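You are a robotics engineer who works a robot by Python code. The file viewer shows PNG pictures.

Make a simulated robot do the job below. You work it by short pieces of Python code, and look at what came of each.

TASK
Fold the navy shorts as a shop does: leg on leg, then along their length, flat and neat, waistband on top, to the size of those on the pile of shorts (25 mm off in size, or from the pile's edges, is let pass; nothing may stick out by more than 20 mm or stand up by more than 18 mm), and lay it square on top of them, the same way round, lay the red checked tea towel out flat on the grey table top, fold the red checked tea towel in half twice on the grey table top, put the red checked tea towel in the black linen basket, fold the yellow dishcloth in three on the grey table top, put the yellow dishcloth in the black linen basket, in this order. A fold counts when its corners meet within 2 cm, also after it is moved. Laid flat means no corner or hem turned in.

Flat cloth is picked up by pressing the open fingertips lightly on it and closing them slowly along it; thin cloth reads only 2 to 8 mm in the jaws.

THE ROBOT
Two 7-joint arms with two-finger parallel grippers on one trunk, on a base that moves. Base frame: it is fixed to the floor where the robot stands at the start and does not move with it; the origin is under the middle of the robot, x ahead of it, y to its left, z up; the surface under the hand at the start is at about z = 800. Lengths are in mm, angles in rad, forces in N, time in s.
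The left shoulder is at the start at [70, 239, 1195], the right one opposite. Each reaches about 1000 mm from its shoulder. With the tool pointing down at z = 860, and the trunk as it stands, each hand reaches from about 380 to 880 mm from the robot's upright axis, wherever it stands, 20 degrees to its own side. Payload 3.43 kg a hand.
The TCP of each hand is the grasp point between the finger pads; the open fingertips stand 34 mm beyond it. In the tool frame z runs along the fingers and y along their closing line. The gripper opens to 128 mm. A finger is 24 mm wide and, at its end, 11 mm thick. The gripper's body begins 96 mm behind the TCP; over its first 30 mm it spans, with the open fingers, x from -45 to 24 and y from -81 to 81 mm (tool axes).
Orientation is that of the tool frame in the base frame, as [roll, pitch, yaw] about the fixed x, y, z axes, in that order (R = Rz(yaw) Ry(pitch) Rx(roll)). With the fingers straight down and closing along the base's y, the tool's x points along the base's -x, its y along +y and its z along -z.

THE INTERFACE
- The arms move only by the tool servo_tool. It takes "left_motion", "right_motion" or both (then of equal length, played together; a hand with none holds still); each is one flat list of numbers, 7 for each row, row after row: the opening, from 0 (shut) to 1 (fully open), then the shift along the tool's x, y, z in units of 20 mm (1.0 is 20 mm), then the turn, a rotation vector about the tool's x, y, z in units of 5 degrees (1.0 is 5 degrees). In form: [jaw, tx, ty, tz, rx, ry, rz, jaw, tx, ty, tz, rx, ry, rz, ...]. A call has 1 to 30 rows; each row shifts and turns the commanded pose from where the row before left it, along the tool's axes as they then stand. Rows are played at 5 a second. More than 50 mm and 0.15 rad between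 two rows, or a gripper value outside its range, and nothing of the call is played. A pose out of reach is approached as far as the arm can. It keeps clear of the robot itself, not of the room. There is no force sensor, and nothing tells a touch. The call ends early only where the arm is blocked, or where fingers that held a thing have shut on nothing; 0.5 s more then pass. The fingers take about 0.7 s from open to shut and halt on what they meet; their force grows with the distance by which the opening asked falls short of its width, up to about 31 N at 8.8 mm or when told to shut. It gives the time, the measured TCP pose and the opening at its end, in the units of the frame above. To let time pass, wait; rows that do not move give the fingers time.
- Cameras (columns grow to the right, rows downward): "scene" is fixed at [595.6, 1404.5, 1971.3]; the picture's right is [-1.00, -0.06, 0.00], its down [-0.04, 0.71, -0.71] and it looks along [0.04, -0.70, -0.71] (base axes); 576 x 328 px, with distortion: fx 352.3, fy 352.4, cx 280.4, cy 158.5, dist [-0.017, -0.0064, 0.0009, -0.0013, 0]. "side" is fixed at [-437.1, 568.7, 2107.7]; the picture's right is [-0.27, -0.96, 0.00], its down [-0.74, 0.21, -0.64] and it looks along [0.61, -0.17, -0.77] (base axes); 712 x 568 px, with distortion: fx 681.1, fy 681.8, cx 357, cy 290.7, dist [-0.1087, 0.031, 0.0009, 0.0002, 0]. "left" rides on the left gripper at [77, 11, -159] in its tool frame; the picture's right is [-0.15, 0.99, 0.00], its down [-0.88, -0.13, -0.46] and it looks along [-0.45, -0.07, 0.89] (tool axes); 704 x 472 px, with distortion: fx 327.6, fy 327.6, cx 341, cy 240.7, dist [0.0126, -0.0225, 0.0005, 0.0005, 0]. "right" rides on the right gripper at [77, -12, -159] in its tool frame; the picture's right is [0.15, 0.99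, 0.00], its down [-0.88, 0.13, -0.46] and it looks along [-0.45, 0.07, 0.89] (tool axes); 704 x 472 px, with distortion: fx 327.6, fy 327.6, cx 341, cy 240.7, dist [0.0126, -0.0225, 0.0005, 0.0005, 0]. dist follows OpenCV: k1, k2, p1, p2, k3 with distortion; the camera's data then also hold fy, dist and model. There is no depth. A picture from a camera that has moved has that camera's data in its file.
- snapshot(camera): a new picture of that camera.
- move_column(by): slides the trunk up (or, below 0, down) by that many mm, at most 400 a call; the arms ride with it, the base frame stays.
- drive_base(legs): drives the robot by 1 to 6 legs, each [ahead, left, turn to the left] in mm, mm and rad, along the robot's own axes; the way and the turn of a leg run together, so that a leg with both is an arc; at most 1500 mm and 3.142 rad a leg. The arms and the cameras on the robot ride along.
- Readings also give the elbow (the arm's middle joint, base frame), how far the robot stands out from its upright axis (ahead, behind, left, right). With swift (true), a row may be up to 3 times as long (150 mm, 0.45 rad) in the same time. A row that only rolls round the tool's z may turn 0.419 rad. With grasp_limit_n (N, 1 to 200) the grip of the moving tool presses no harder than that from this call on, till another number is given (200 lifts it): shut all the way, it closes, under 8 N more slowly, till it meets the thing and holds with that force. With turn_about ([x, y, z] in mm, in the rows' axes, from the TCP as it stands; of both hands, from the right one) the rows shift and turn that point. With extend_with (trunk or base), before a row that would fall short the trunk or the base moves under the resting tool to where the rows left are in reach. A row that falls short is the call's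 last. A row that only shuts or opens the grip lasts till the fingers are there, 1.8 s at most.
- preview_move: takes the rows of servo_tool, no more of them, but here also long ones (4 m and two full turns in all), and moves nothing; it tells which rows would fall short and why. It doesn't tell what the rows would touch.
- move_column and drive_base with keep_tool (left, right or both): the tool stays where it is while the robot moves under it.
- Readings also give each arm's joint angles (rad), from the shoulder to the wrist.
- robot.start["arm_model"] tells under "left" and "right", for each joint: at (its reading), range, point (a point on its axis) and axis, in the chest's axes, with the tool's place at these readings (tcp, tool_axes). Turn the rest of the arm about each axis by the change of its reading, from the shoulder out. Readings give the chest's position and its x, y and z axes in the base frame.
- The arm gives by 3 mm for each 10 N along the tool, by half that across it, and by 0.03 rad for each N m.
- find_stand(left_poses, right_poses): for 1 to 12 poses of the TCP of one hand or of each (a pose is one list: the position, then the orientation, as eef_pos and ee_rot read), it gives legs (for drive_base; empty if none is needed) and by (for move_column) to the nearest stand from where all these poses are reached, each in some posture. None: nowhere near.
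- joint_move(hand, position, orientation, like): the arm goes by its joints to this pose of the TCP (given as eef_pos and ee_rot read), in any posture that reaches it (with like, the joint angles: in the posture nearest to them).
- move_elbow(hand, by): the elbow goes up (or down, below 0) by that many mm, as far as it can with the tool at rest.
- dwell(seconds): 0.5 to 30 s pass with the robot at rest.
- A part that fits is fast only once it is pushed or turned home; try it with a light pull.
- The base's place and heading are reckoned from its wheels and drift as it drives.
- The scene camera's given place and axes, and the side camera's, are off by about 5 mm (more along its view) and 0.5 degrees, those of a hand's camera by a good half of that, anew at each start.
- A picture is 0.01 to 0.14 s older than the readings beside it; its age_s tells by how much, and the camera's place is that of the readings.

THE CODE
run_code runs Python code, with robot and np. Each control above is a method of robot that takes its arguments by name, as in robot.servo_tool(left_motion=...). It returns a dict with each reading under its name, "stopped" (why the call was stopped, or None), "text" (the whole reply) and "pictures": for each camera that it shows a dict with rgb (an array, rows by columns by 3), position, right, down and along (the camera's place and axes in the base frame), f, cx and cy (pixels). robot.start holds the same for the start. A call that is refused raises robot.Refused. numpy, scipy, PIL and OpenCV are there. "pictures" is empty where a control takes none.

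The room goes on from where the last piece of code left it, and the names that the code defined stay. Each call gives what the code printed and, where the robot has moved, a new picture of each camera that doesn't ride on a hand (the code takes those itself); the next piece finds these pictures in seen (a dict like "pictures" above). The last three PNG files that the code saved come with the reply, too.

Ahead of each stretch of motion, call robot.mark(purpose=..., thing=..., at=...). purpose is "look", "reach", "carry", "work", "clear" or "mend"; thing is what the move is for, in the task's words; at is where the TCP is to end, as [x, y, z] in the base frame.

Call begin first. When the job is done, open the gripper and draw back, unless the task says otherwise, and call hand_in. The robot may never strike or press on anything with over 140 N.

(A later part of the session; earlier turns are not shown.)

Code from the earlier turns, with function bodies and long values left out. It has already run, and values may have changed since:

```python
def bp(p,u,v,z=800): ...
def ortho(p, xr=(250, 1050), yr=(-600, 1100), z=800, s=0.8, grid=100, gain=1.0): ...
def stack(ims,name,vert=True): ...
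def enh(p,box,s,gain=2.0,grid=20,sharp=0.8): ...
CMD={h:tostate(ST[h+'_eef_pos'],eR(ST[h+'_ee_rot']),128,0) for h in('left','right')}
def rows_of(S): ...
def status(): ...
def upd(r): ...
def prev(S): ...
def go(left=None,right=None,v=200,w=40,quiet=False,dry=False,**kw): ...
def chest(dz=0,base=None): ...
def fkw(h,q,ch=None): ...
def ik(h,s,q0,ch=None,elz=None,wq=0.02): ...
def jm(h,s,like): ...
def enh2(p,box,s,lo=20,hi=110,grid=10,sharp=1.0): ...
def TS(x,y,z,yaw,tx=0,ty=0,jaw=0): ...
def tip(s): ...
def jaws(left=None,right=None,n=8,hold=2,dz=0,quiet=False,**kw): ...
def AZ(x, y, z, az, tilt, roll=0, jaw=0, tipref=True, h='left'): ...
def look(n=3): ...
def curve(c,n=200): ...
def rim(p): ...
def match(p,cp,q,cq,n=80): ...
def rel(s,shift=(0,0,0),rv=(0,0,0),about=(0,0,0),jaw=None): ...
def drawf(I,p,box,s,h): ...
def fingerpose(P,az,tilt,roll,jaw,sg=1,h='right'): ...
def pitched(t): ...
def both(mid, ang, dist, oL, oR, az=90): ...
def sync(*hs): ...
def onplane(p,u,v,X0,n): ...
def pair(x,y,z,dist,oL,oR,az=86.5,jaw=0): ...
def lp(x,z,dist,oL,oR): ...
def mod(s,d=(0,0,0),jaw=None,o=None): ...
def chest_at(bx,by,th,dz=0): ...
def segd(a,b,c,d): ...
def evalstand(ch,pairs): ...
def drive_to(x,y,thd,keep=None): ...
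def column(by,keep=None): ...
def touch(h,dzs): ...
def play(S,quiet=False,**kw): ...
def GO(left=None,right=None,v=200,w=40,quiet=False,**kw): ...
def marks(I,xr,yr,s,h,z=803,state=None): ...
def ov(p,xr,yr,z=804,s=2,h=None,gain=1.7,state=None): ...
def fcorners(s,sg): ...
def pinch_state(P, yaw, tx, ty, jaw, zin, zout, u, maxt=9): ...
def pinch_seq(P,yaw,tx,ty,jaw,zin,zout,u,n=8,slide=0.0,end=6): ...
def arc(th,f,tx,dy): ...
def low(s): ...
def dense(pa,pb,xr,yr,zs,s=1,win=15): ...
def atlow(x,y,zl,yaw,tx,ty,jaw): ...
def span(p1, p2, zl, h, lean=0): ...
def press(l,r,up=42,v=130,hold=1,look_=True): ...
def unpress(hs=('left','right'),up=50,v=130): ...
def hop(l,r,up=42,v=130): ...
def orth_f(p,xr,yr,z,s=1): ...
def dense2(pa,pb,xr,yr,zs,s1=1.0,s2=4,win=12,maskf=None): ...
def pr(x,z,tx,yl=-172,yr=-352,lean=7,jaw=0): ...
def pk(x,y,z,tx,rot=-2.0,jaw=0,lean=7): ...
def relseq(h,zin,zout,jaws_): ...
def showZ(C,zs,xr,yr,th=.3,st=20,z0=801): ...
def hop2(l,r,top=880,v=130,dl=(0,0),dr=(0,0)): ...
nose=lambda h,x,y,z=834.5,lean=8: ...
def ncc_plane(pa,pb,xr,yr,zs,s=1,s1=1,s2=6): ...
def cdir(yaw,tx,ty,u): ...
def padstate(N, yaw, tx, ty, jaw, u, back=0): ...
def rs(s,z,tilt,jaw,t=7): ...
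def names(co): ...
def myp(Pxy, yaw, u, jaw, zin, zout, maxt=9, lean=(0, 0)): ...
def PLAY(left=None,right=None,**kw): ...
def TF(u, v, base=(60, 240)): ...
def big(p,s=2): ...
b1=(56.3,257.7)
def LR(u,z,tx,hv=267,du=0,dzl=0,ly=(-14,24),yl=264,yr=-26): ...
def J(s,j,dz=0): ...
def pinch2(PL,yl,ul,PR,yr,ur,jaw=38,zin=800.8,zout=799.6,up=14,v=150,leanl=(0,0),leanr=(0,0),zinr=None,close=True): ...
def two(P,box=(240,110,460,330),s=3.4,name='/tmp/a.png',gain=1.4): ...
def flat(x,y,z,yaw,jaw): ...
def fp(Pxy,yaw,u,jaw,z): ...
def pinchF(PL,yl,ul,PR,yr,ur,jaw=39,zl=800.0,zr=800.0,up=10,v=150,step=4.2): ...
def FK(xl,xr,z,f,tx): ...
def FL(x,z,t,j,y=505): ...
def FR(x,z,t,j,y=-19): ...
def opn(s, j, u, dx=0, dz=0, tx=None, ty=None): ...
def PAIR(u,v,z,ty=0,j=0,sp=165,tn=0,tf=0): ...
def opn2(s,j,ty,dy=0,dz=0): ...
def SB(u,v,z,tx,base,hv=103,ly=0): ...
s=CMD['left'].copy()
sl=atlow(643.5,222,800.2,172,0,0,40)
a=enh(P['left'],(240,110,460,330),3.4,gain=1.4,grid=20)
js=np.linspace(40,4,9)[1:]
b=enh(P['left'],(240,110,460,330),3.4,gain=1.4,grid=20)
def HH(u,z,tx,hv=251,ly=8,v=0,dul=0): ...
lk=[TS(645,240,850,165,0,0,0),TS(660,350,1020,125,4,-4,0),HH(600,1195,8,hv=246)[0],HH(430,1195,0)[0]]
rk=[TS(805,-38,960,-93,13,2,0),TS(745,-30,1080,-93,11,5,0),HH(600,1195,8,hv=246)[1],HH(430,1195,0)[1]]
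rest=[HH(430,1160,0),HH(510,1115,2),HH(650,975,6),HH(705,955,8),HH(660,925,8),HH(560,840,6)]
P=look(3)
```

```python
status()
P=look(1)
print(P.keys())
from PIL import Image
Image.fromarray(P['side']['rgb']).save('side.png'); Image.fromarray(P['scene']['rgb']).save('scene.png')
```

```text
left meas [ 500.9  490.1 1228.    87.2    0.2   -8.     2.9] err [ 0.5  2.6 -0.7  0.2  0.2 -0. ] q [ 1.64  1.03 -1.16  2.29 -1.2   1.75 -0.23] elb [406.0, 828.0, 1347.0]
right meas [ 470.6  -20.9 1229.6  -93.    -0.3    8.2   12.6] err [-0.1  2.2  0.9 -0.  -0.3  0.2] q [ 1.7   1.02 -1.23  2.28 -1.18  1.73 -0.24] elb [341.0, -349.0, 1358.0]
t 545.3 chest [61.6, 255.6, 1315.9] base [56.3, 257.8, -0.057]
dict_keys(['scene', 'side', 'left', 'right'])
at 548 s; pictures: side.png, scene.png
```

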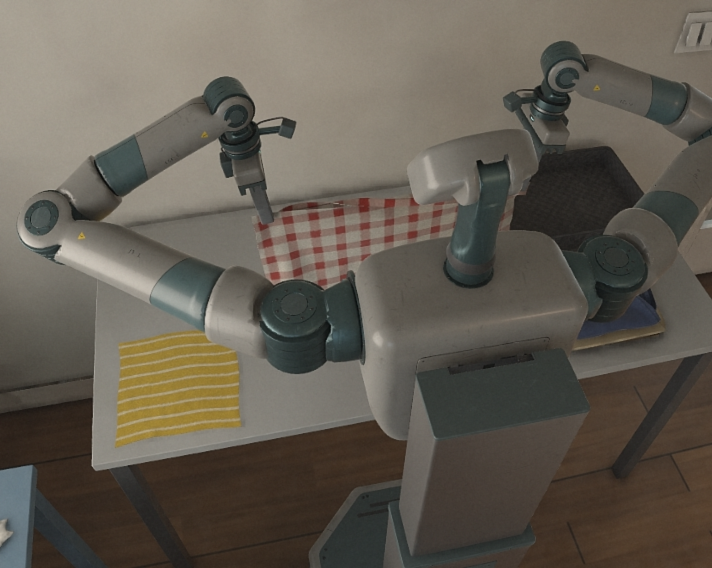

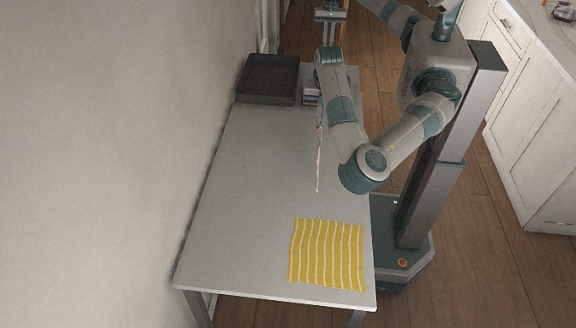

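```python
robot.mark(purpose="work",thing="red checked tea towel",at=[*TF(560,251,b1),874])
rest=[HH(430,1160,0),HH(510,1115,2),HH(650,975,6),HH(705,955,8),HH(660,925,8),HH(575,850,6)]
GO(left=[a for a,b in rest],right=[b for a,b in rest],v=150,w=40)
P=look(2)
stack([big(P['left'],1.3),big(P['right'],1.3)],'/tmp/a.png',vert=False)
ortho(P['scene'],(400,900),(-150,650),801,1.6,50,1.3).save('/tmp/b.png')
```

```text
left meas [642.4 481.1 882.7  87.2   5.8  -8.2   2.9] err [ 0.8  2.2 -0.8  0.2 -0.2 -0.2] q [ 1.09  0.88 -1.46  1.86 -1.96  1.23 -0.57] elb [423.0, 786.0, 1183.0]
right meas [611.6 -30.1 884.4 -93.1   6.2   7.8  12.6] err [-0.3  1.6  0.9 -0.1  0.2 -0.2] q [ 1.13  0.88 -1.51  1.87 -1.93  1.21 -0.56] elb [366.0, -312.0, 1192.0]
t 552.6 chest [62.4, 255.6, 1315.8] base [56.3, 257.8, -0.057]
at 553 s; pictures: scene, side, a.png, b.png
```

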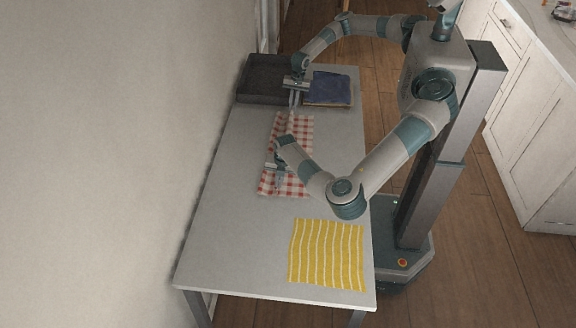

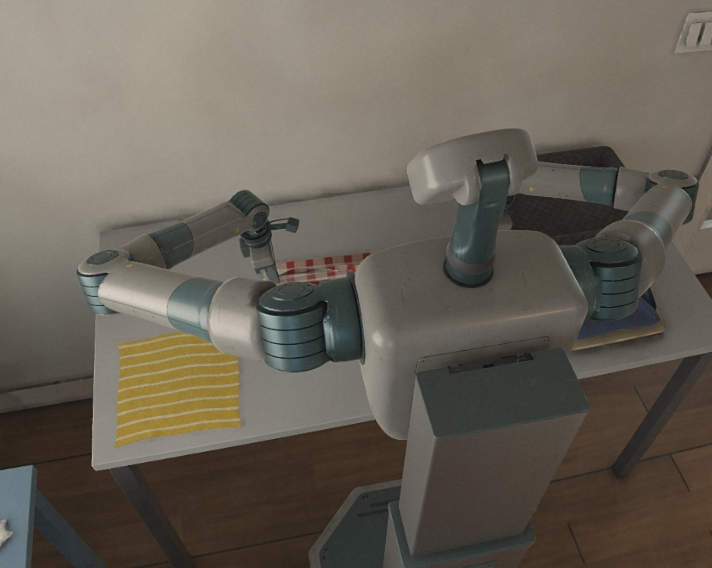

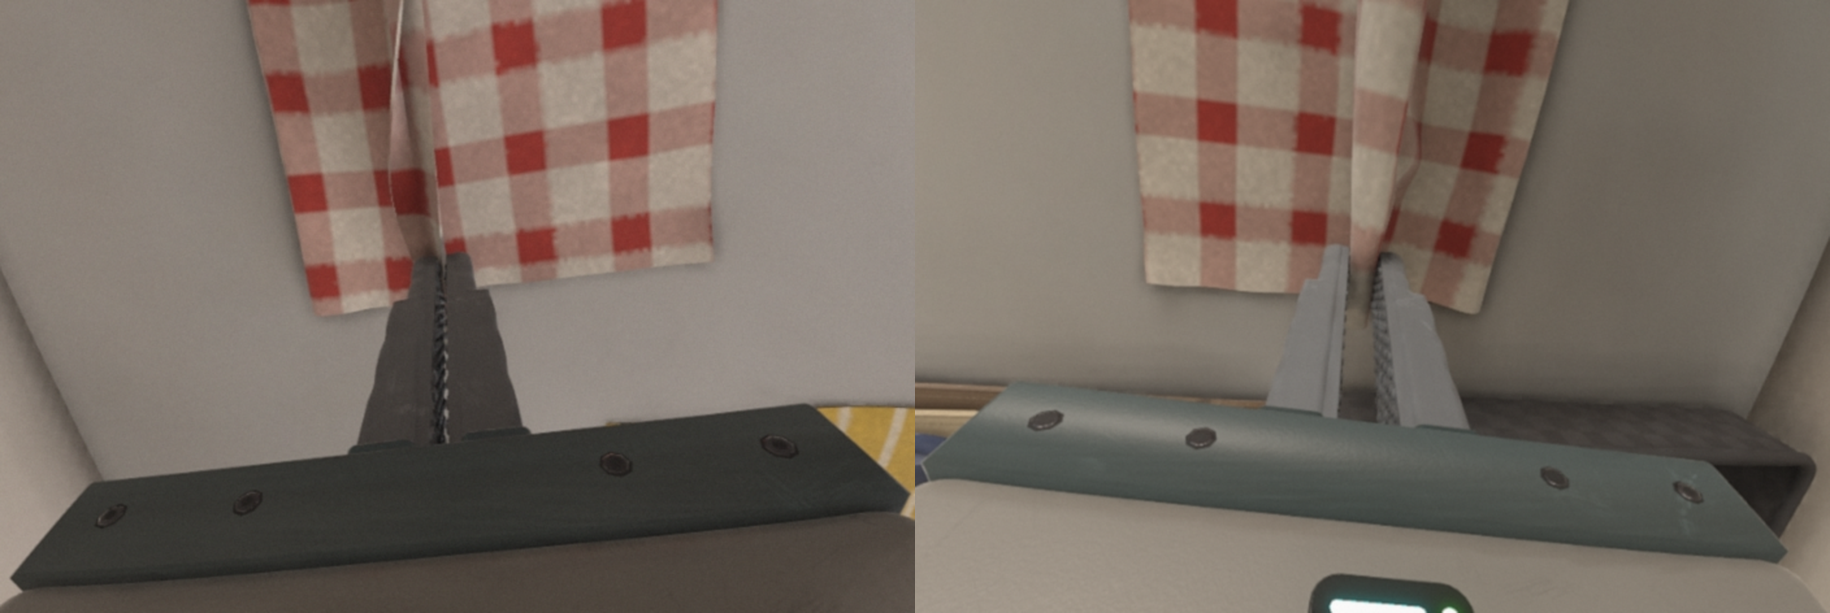

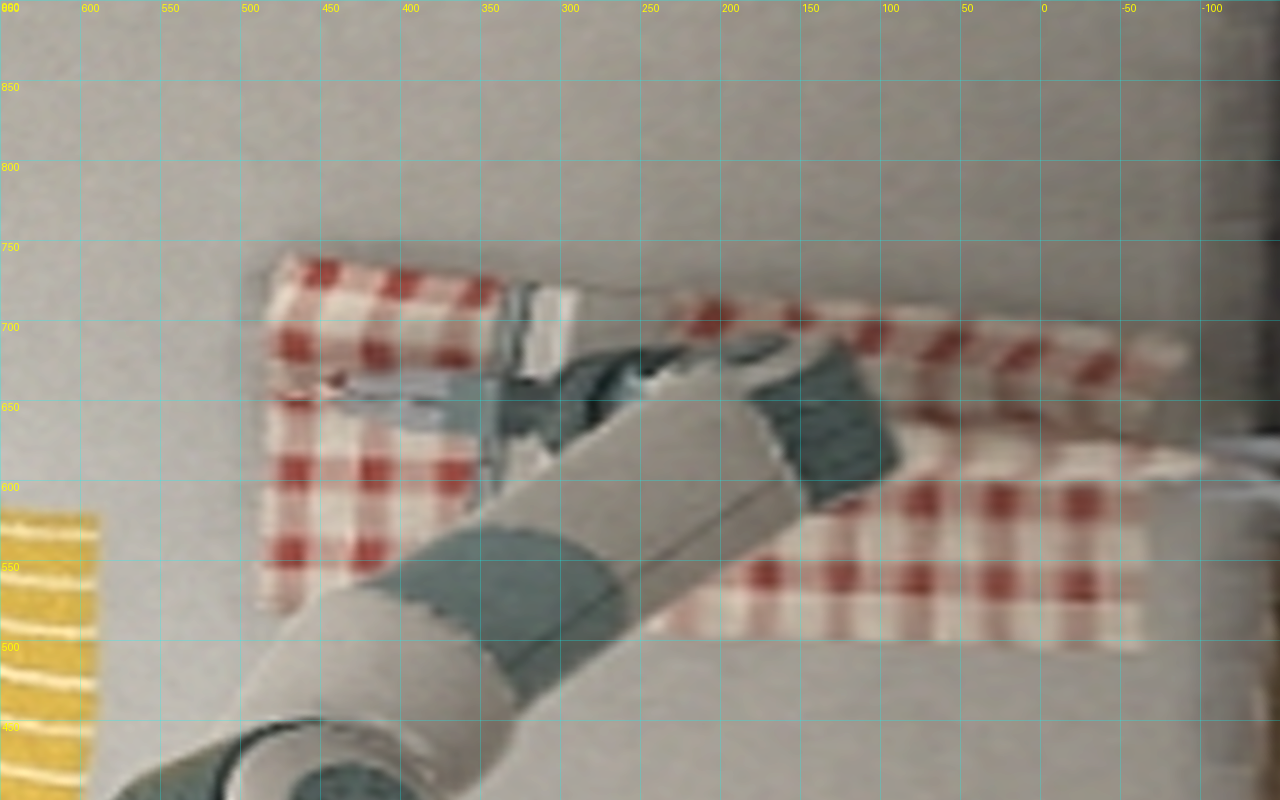

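```python
a=ortho(P['left'],(480,780),(380,560),802,3,20,1.3); b=ortho(P['right'],(460,760),(-110,70),802,3,20,1.3)
stack([a,b],'/tmp/a.png',vert=False)
two(P,(220,60,460,300),3.4,'/tmp/b.png')
print(tip(CMD['left']),tip(CMD['right']),CMD)
```

```text
[645.17 474.16 850.  ] [615.4  -26.96 850.  ] {'left': array([641.63, 478.88, 883.48,  87.  ,   6.  ,  -8.  ,   0.  ]), 'right': array([611.86, -31.68, 883.48, -93.  ,   6.  ,   8.  ,   0.  ])}
at 553 s; pictures: a.png, b.png
```

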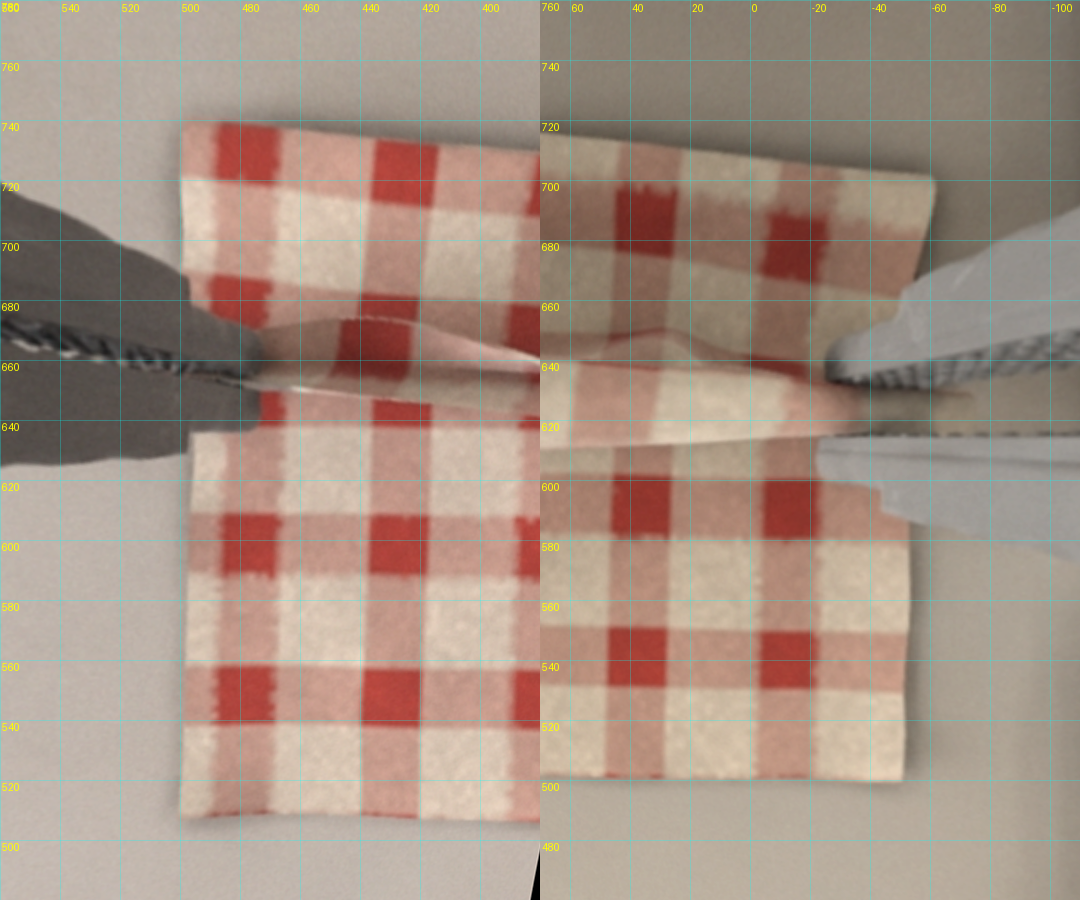

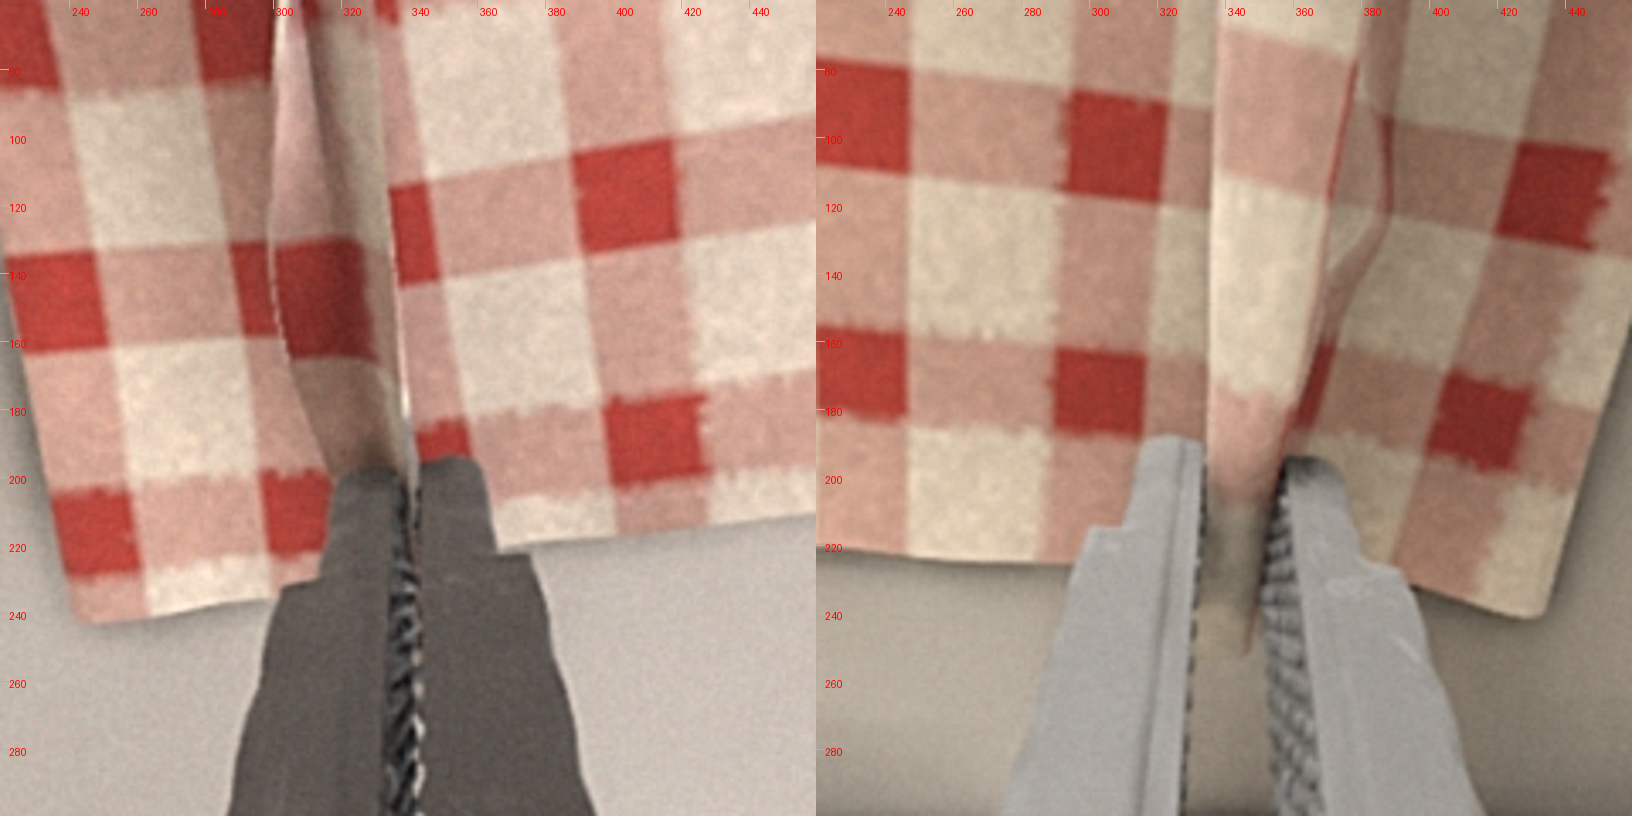

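```python
robot.mark(purpose="work",thing="red checked tea towel",at=[557,478,841])
L=[TS(580,475,840,88,3,-6,0),TS(554,475,828,89,0,-4,0),atlow(557,475,805.5,89,0,-3,0)]
R=[TS(572,-29,842,-92,3,6,0),TS(553,-29.5,830,-91,0,4,0),atlow(558,-29.5,805.5,-91,0,3,0)]
GO(left=L,right=R,v=90,w=30)
P=look(2)
a=ortho(P['left'],(460,760),(380,560),803,3,20,1.3); b=ortho(P['right'],(460,760),(-110,70),803,3,20,1.3)
stack([a,b],'/tmp/a.png',vert=False)
stack([big(P['left'],1.3),big(P['right'],1.3)],'/tmp/b.png',vert=False)
enh(P['scene'],(245,95,335,205),8,1.3,0).save('/tmp/c.png')
```

```text
left meas [558.  478.3 840.3  88.9   0.   -3.2   2.9] err [ 1.   1.5  0.2 -0.1  0.  -0.2] q [ 1.    0.88 -1.51  1.99 -2.04  1.32 -0.39] elb [410.0, 786.0, 1158.0]
right meas [558.3 -30.3 841.5 -91.   -0.2   2.9  12.6] err [ 0.3  1.   1.4 -0.  -0.2 -0.1] q [ 1.08  0.86 -1.57  1.9  -1.98  1.29 -0.53] elb [364.0, -305.0, 1172.0]
t 554.8 chest [61.8, 255.8, 1315.9] base [56.4, 257.8, -0.057]
at 555 s; pictures: scene, side, a.png, b.png, c.png
```

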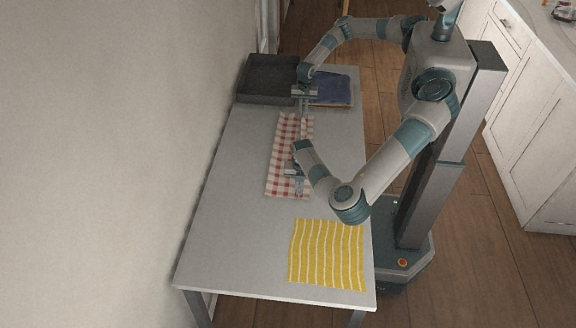

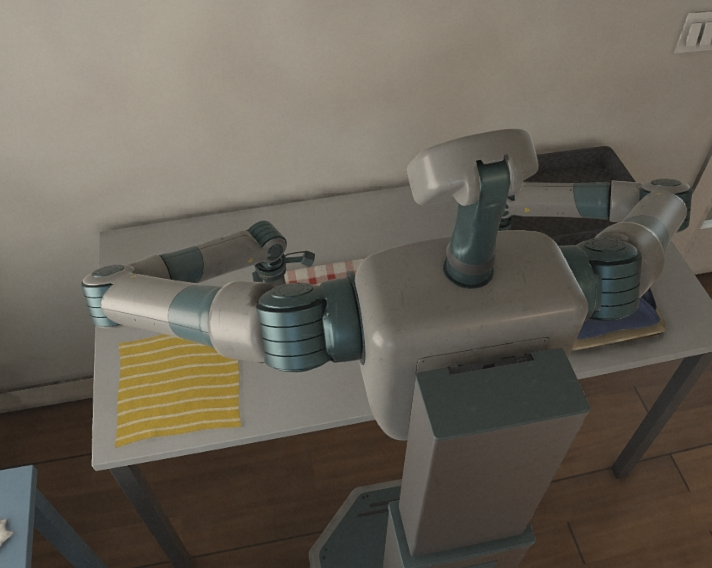

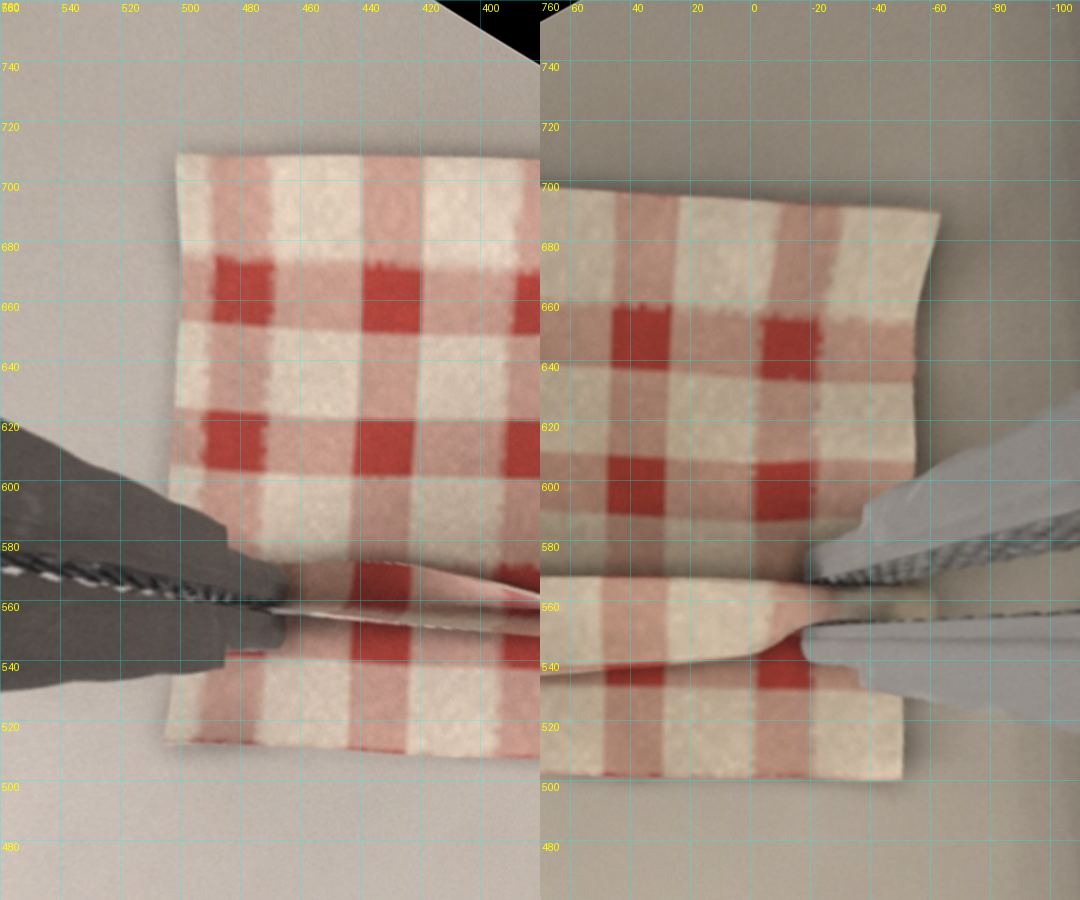

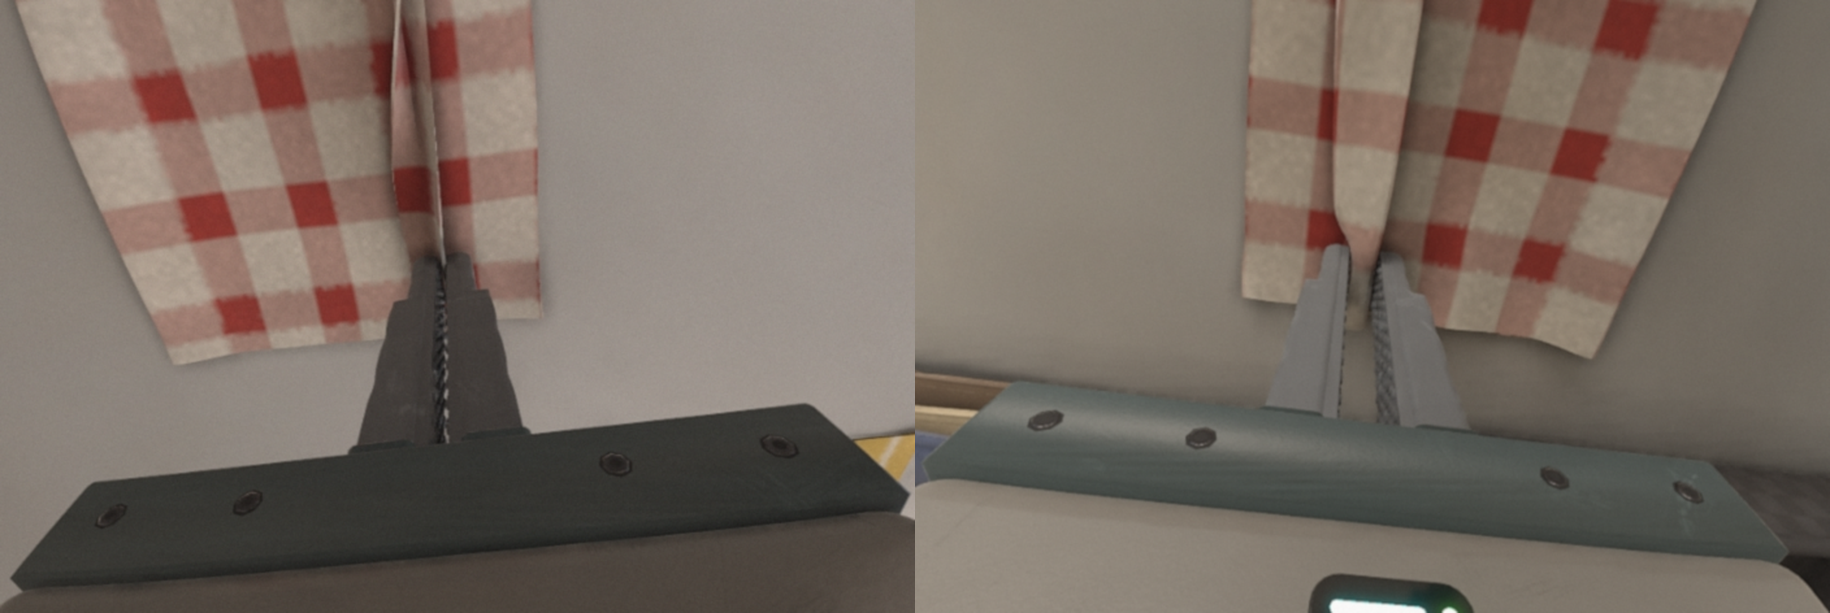

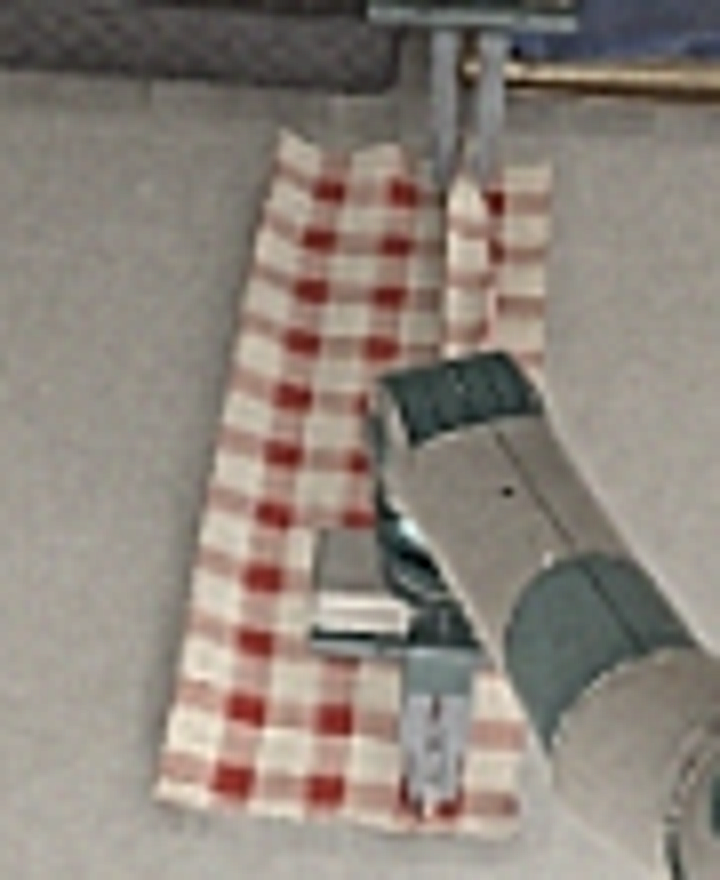

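```python
L=[atlow(561,475,809,89,0,-3,0),atlow(563,475.5,806,89,0,-3,0)]
R=[atlow(564,-29,810,-91,0,3,0),atlow(567,-28.5,805.5,-91,0,3,0)]
GO(left=L,right=R,v=25,w=30)
P=look(2)
a=ortho(P['left'],(460,760),(380,560),803,3,20,1.3); b=ortho(P['right'],(460,760),(-110,70),803,3,20,1.3)
stack([a,b],'/tmp/a.png',vert=False)
```

```text
left meas [564.2 478.7 840.6  88.9   0.   -3.2   2.9] err [ 1.2  1.4  0.  -0.1  0.  -0.2] q [ 1.01  0.88 -1.51  1.97 -2.04  1.32 -0.4 ] elb [411.0, 785.0, 1159.0]
right meas [567.  -29.4 841.7 -91.   -0.2   2.9  12.6] err [ 0.   0.9  1.6 -0.  -0.2 -0.1] q [ 1.09  0.85 -1.58  1.87 -1.96  1.28 -0.54] elb [370.0, -301.0, 1175.0]
t 556.3 chest [61.9, 255.7, 1316.6] base [56.3, 257.8, -0.057]
at 556 s; pictures: scene, side, a.png
```

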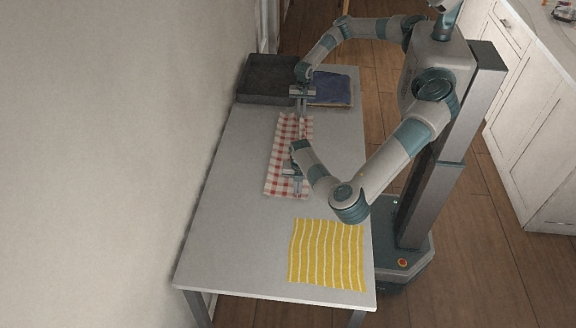

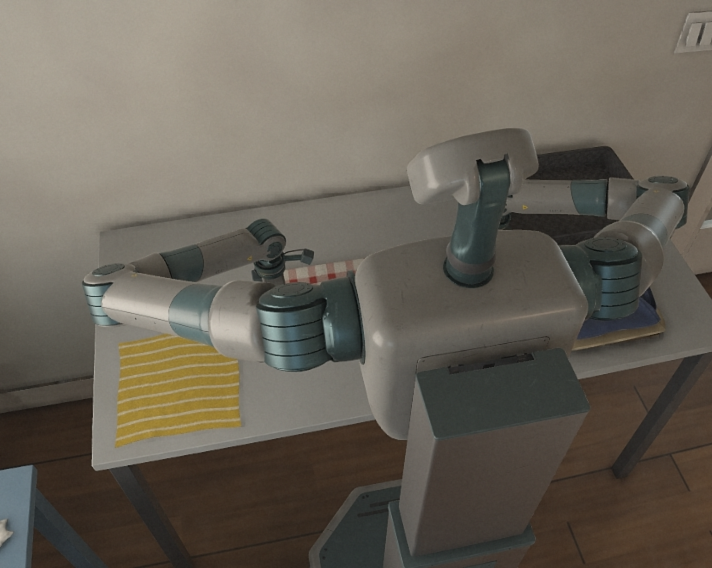

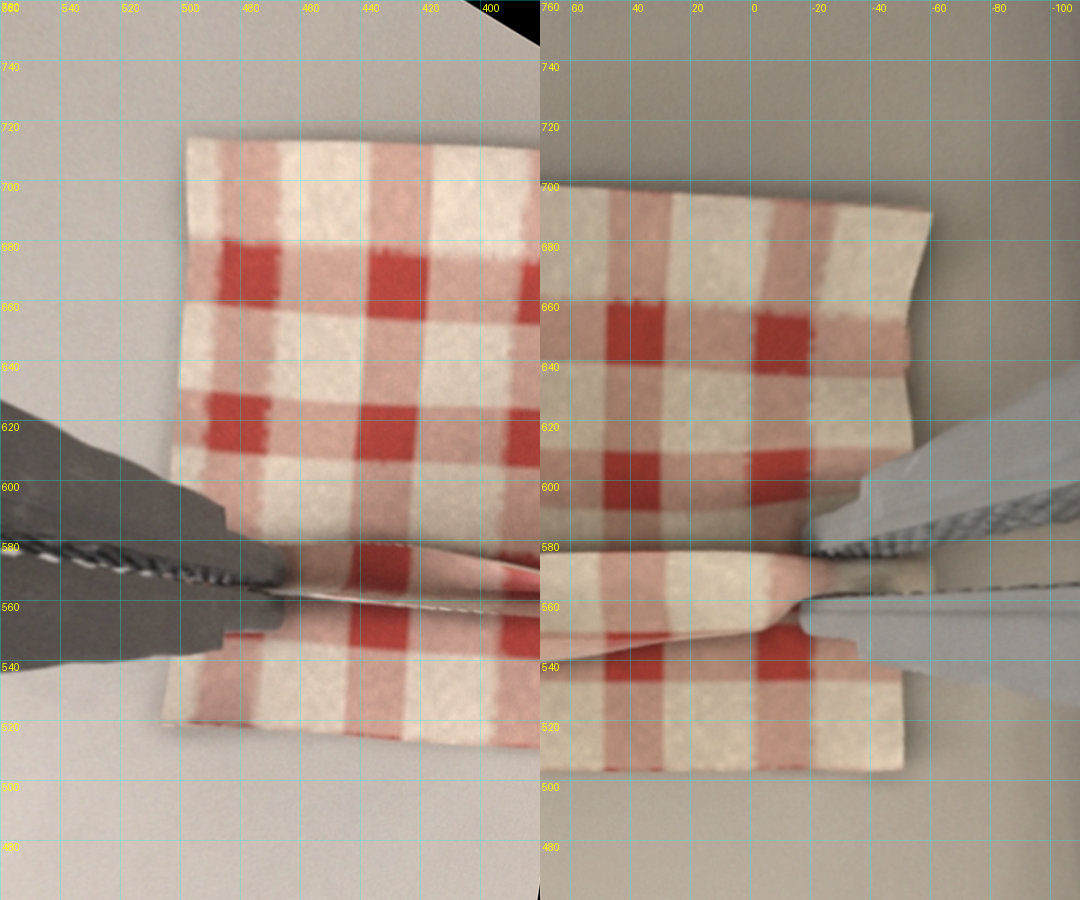

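```python
robot.mark(purpose="mend",thing="red checked tea towel",at=[600,478,868])
L=[TS(588,475,866,89,0,-4,0),TS(642,475,915,89,3,-5,0),TS(680,475,922,89,5,-6,0),TS(660,475,872,89,4,-6,0),TS(605,475.5,833,89,1,-4,0)]
R=[TS(588,-28.5,858,-91,0,4,0),TS(634,-28.5,900,-91,3,5,0),TS(668,-28.5,908,-91,5,6,0),TS(650,-28.5,866,-91,4,6,0),TS(598,-28.5,835,-91,1,4,0)]
GO(left=L,right=R,v=130,w=30)
P=look(2)
a=ortho(P['left'],(460,760),(380,560),803,3,20,1.3); b=ortho(P['right'],(460,760),(-110,70),803,3,20,1.3)
stack([a,b],'/tmp/a.png',vert=False)
stack([big(P['left'],1.3),big(P['right'],1.3)],'/tmp/b.png',vert=False)
```

```text
left meas [605.3 479.4 866.5  89.1   0.9  -4.1   2.9] err [ 0.9  1.5 -0.4  0.1 -0.1 -0.1] q [ 1.06  0.86 -1.47  1.9  -1.96  1.33 -0.48] elb [424.0, 779.0, 1172.0]
right meas [597.7 -30.3 869.8 -91.1   0.9   4.   12.6] err [ 0.3  0.6  0.9 -0.1 -0.1 -0. ] q [ 1.14  0.84 -1.55  1.83 -1.9   1.3  -0.59] elb [380.0, -299.0, 1188.0]
t 559.3 chest [62.5, 255.6, 1316.3] base [56.3, 257.8, -0.057]
at 559 s; pictures: scene, side, a.png, b.png
```

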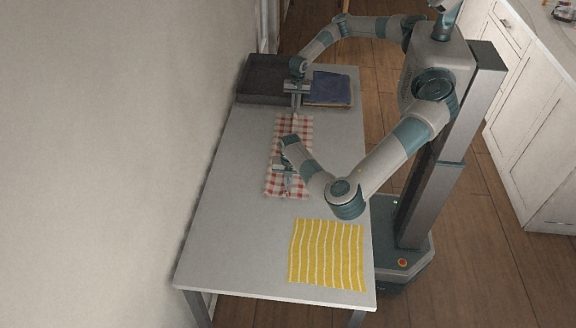

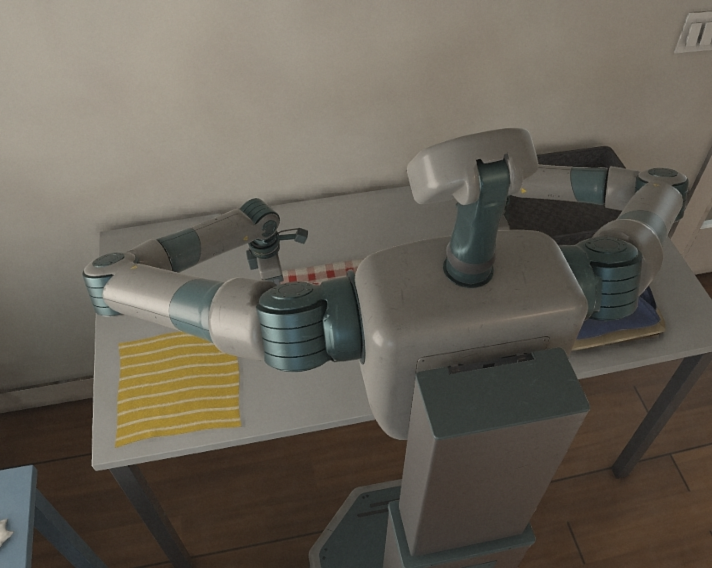

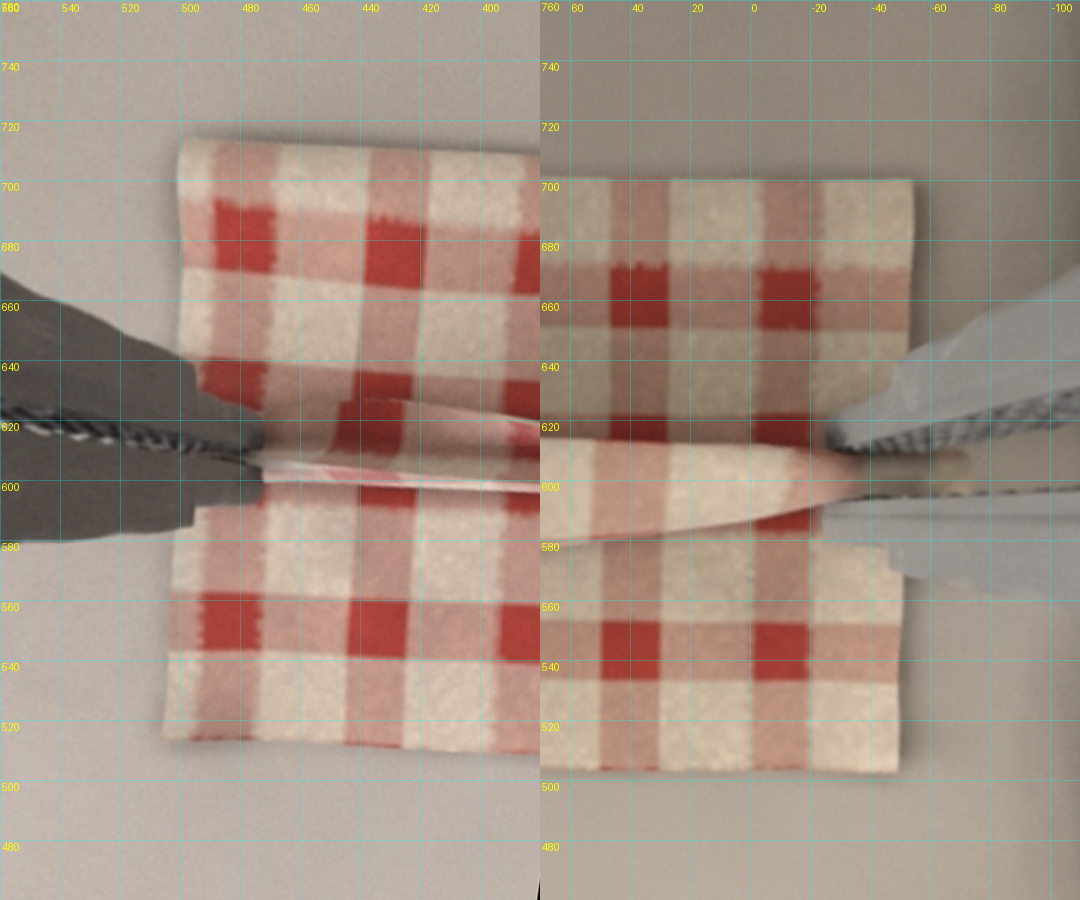

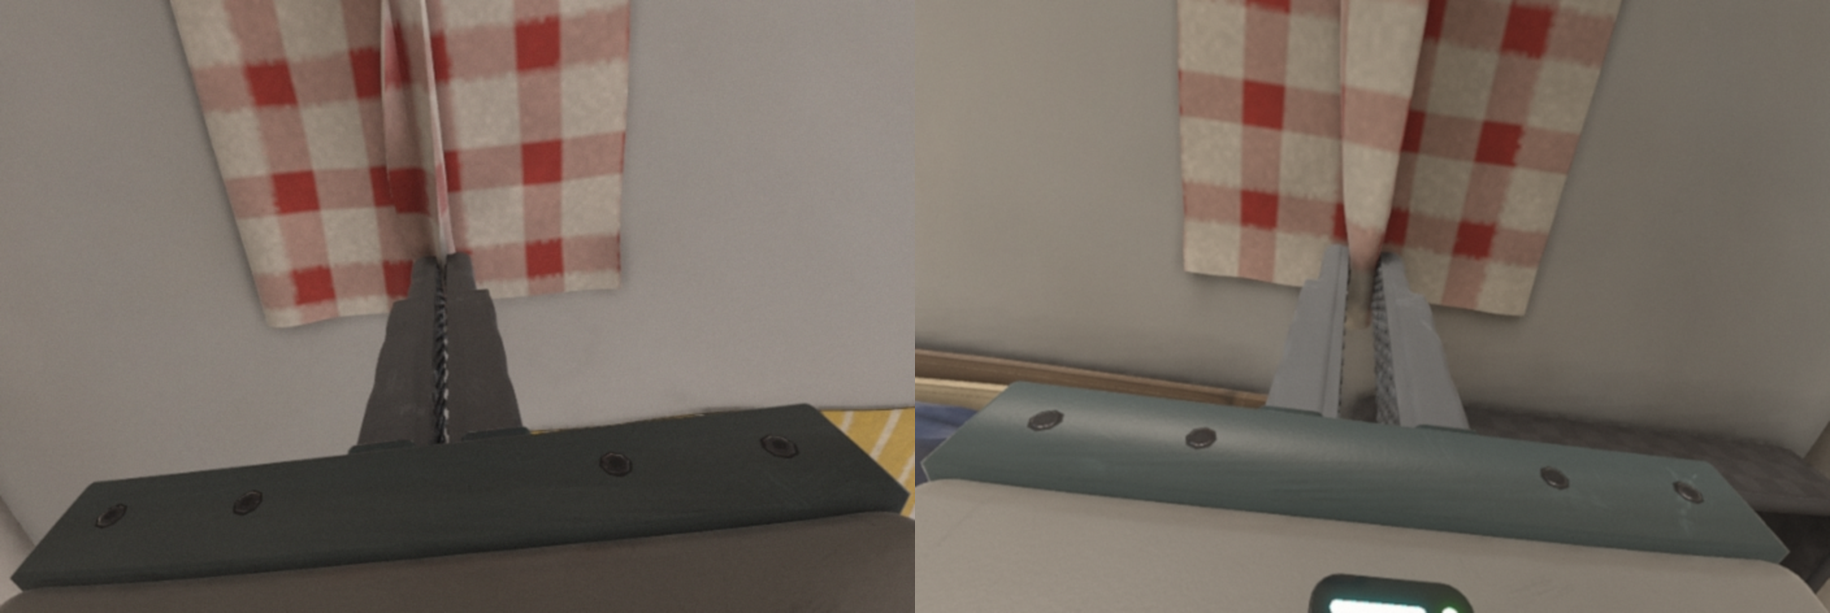

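```python
robot.mark(purpose="work",thing="red checked tea towel",at=[567,479,841])
L=[TS(572,476.5,824,89,0,-4,0),atlow(566,477,807,89,0,-3,0)]
R=[TS(570,-27.5,827,-91,0,4,0),atlow(571,-27.5,805.5,-91,0,3,0)]
GO(left=L,right=R,v=60,w=30)
P=look(2)
a=ortho(P['left'],(460,760),(380,560),803,3,20,1.3); b=ortho(P['right'],(460,760),(-110,70),803,3,20,1.3)
stack([a,b],'/tmp/a.png',vert=False)
```

```text
left meas [567.1 480.3 841.3  89.1  -0.   -3.3   2.9] err [ 1.1  1.5 -0.3  0.1 -0.  -0.3] q [ 1.02  0.88 -1.52  1.96 -2.02  1.31 -0.41] elb [413.0, 785.0, 1162.0]
right meas [571.2 -28.1 841.7 -91.1  -0.2   2.9  12.6] err [ 0.2  1.2  1.6 -0.1 -0.2 -0.1] q [ 1.09  0.84 -1.57  1.86 -1.96  1.29 -0.54] elb [371.9, -299.0, 1173.0]
t 561.1 chest [61.9, 255.7, 1315.7] base [56.3, 257.8, -0.057]
at 561 s; pictures: scene, side, a.png
```

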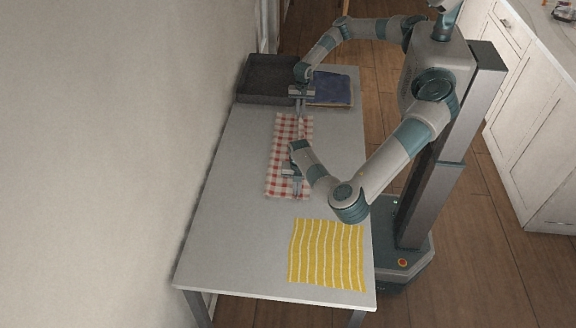

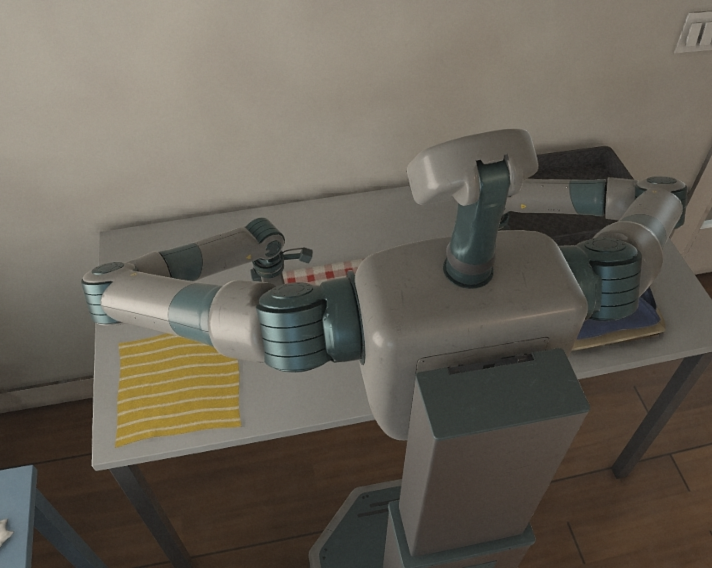

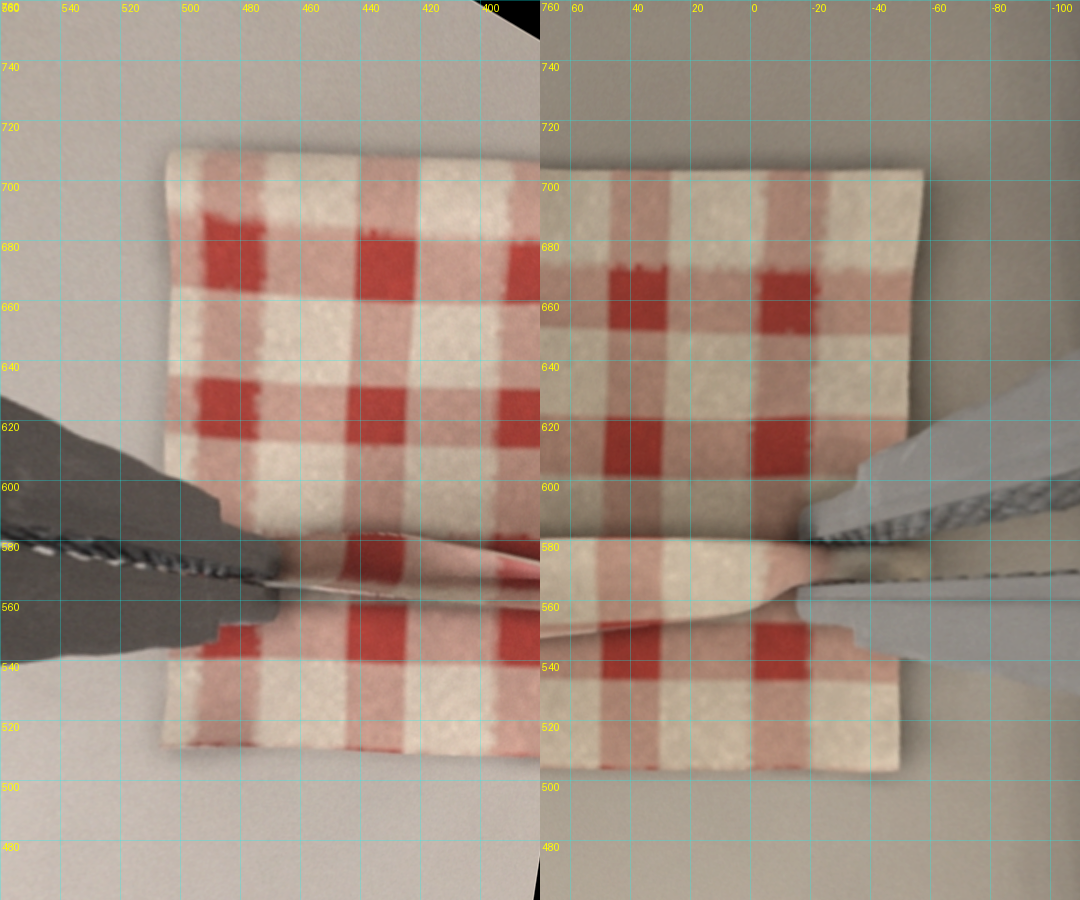

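```python
robot.mark(purpose="clear",thing="red checked tea towel",at=[525,479,845])
sl=CMD['left'].copy(); sr=CMD['right'].copy(); sl[6]=3; sr[6]=12
u=(-1,0)
js=[12,20,30,42,56,70,84]
L=[opn(sl,j,u,0,min(3,k*0.8)) for k,j in enumerate(js)]
R=[opn(sr,j+6,u,0,min(1,k*0.3)) for k,j in enumerate(js)]
print(np.round(L[-1],1),np.round(R[-1],1))
PLAY(left=L,right=R)
P=look(2)
a=ortho(P['left'],(460,700),(340,560),803,3,20,1.3); b=ortho(P['right'],(460,700),(-110,110),803,3,20,1.3)
stack([a,b],'/tmp/a.png',vert=False)
stack([big(P['left'],1.3),big(P['right'],1.3)],'/tmp/b.png',vert=False)
enh(P['scene'],(245,95,335,205),8,1.3,0).save('/tmp/c.png')
```

```text
[525.5 479.5 844.6  89.    0.   -3.   84. ] [532.  -28.6 841.1 -91.    0.    3.   90. ]
left meas [526.8 480.9 844.7  89.1  -0.   -3.3  83.9] err [ 1.3  1.4  0.1  0.1 -0.  -0.3] q [ 0.99  0.92 -1.53  2.09 -2.07  1.33 -0.33] elb [397.0, 798.0, 1160.0]
right meas [532.2 -27.6 842.5 -91.2  -0.1   2.8  90.4] err [ 0.2  1.   1.4 -0.2 -0.1 -0.2] q [ 1.06  0.89 -1.58  1.98 -2.01  1.3  -0.47] elb [354.0, -313.0, 1172.0]
t 562.9 chest [61.6, 255.7, 1315.7] base [56.3, 257.8, -0.057]
at 563 s; pictures: scene, side, a.png, b.png, c.png
```

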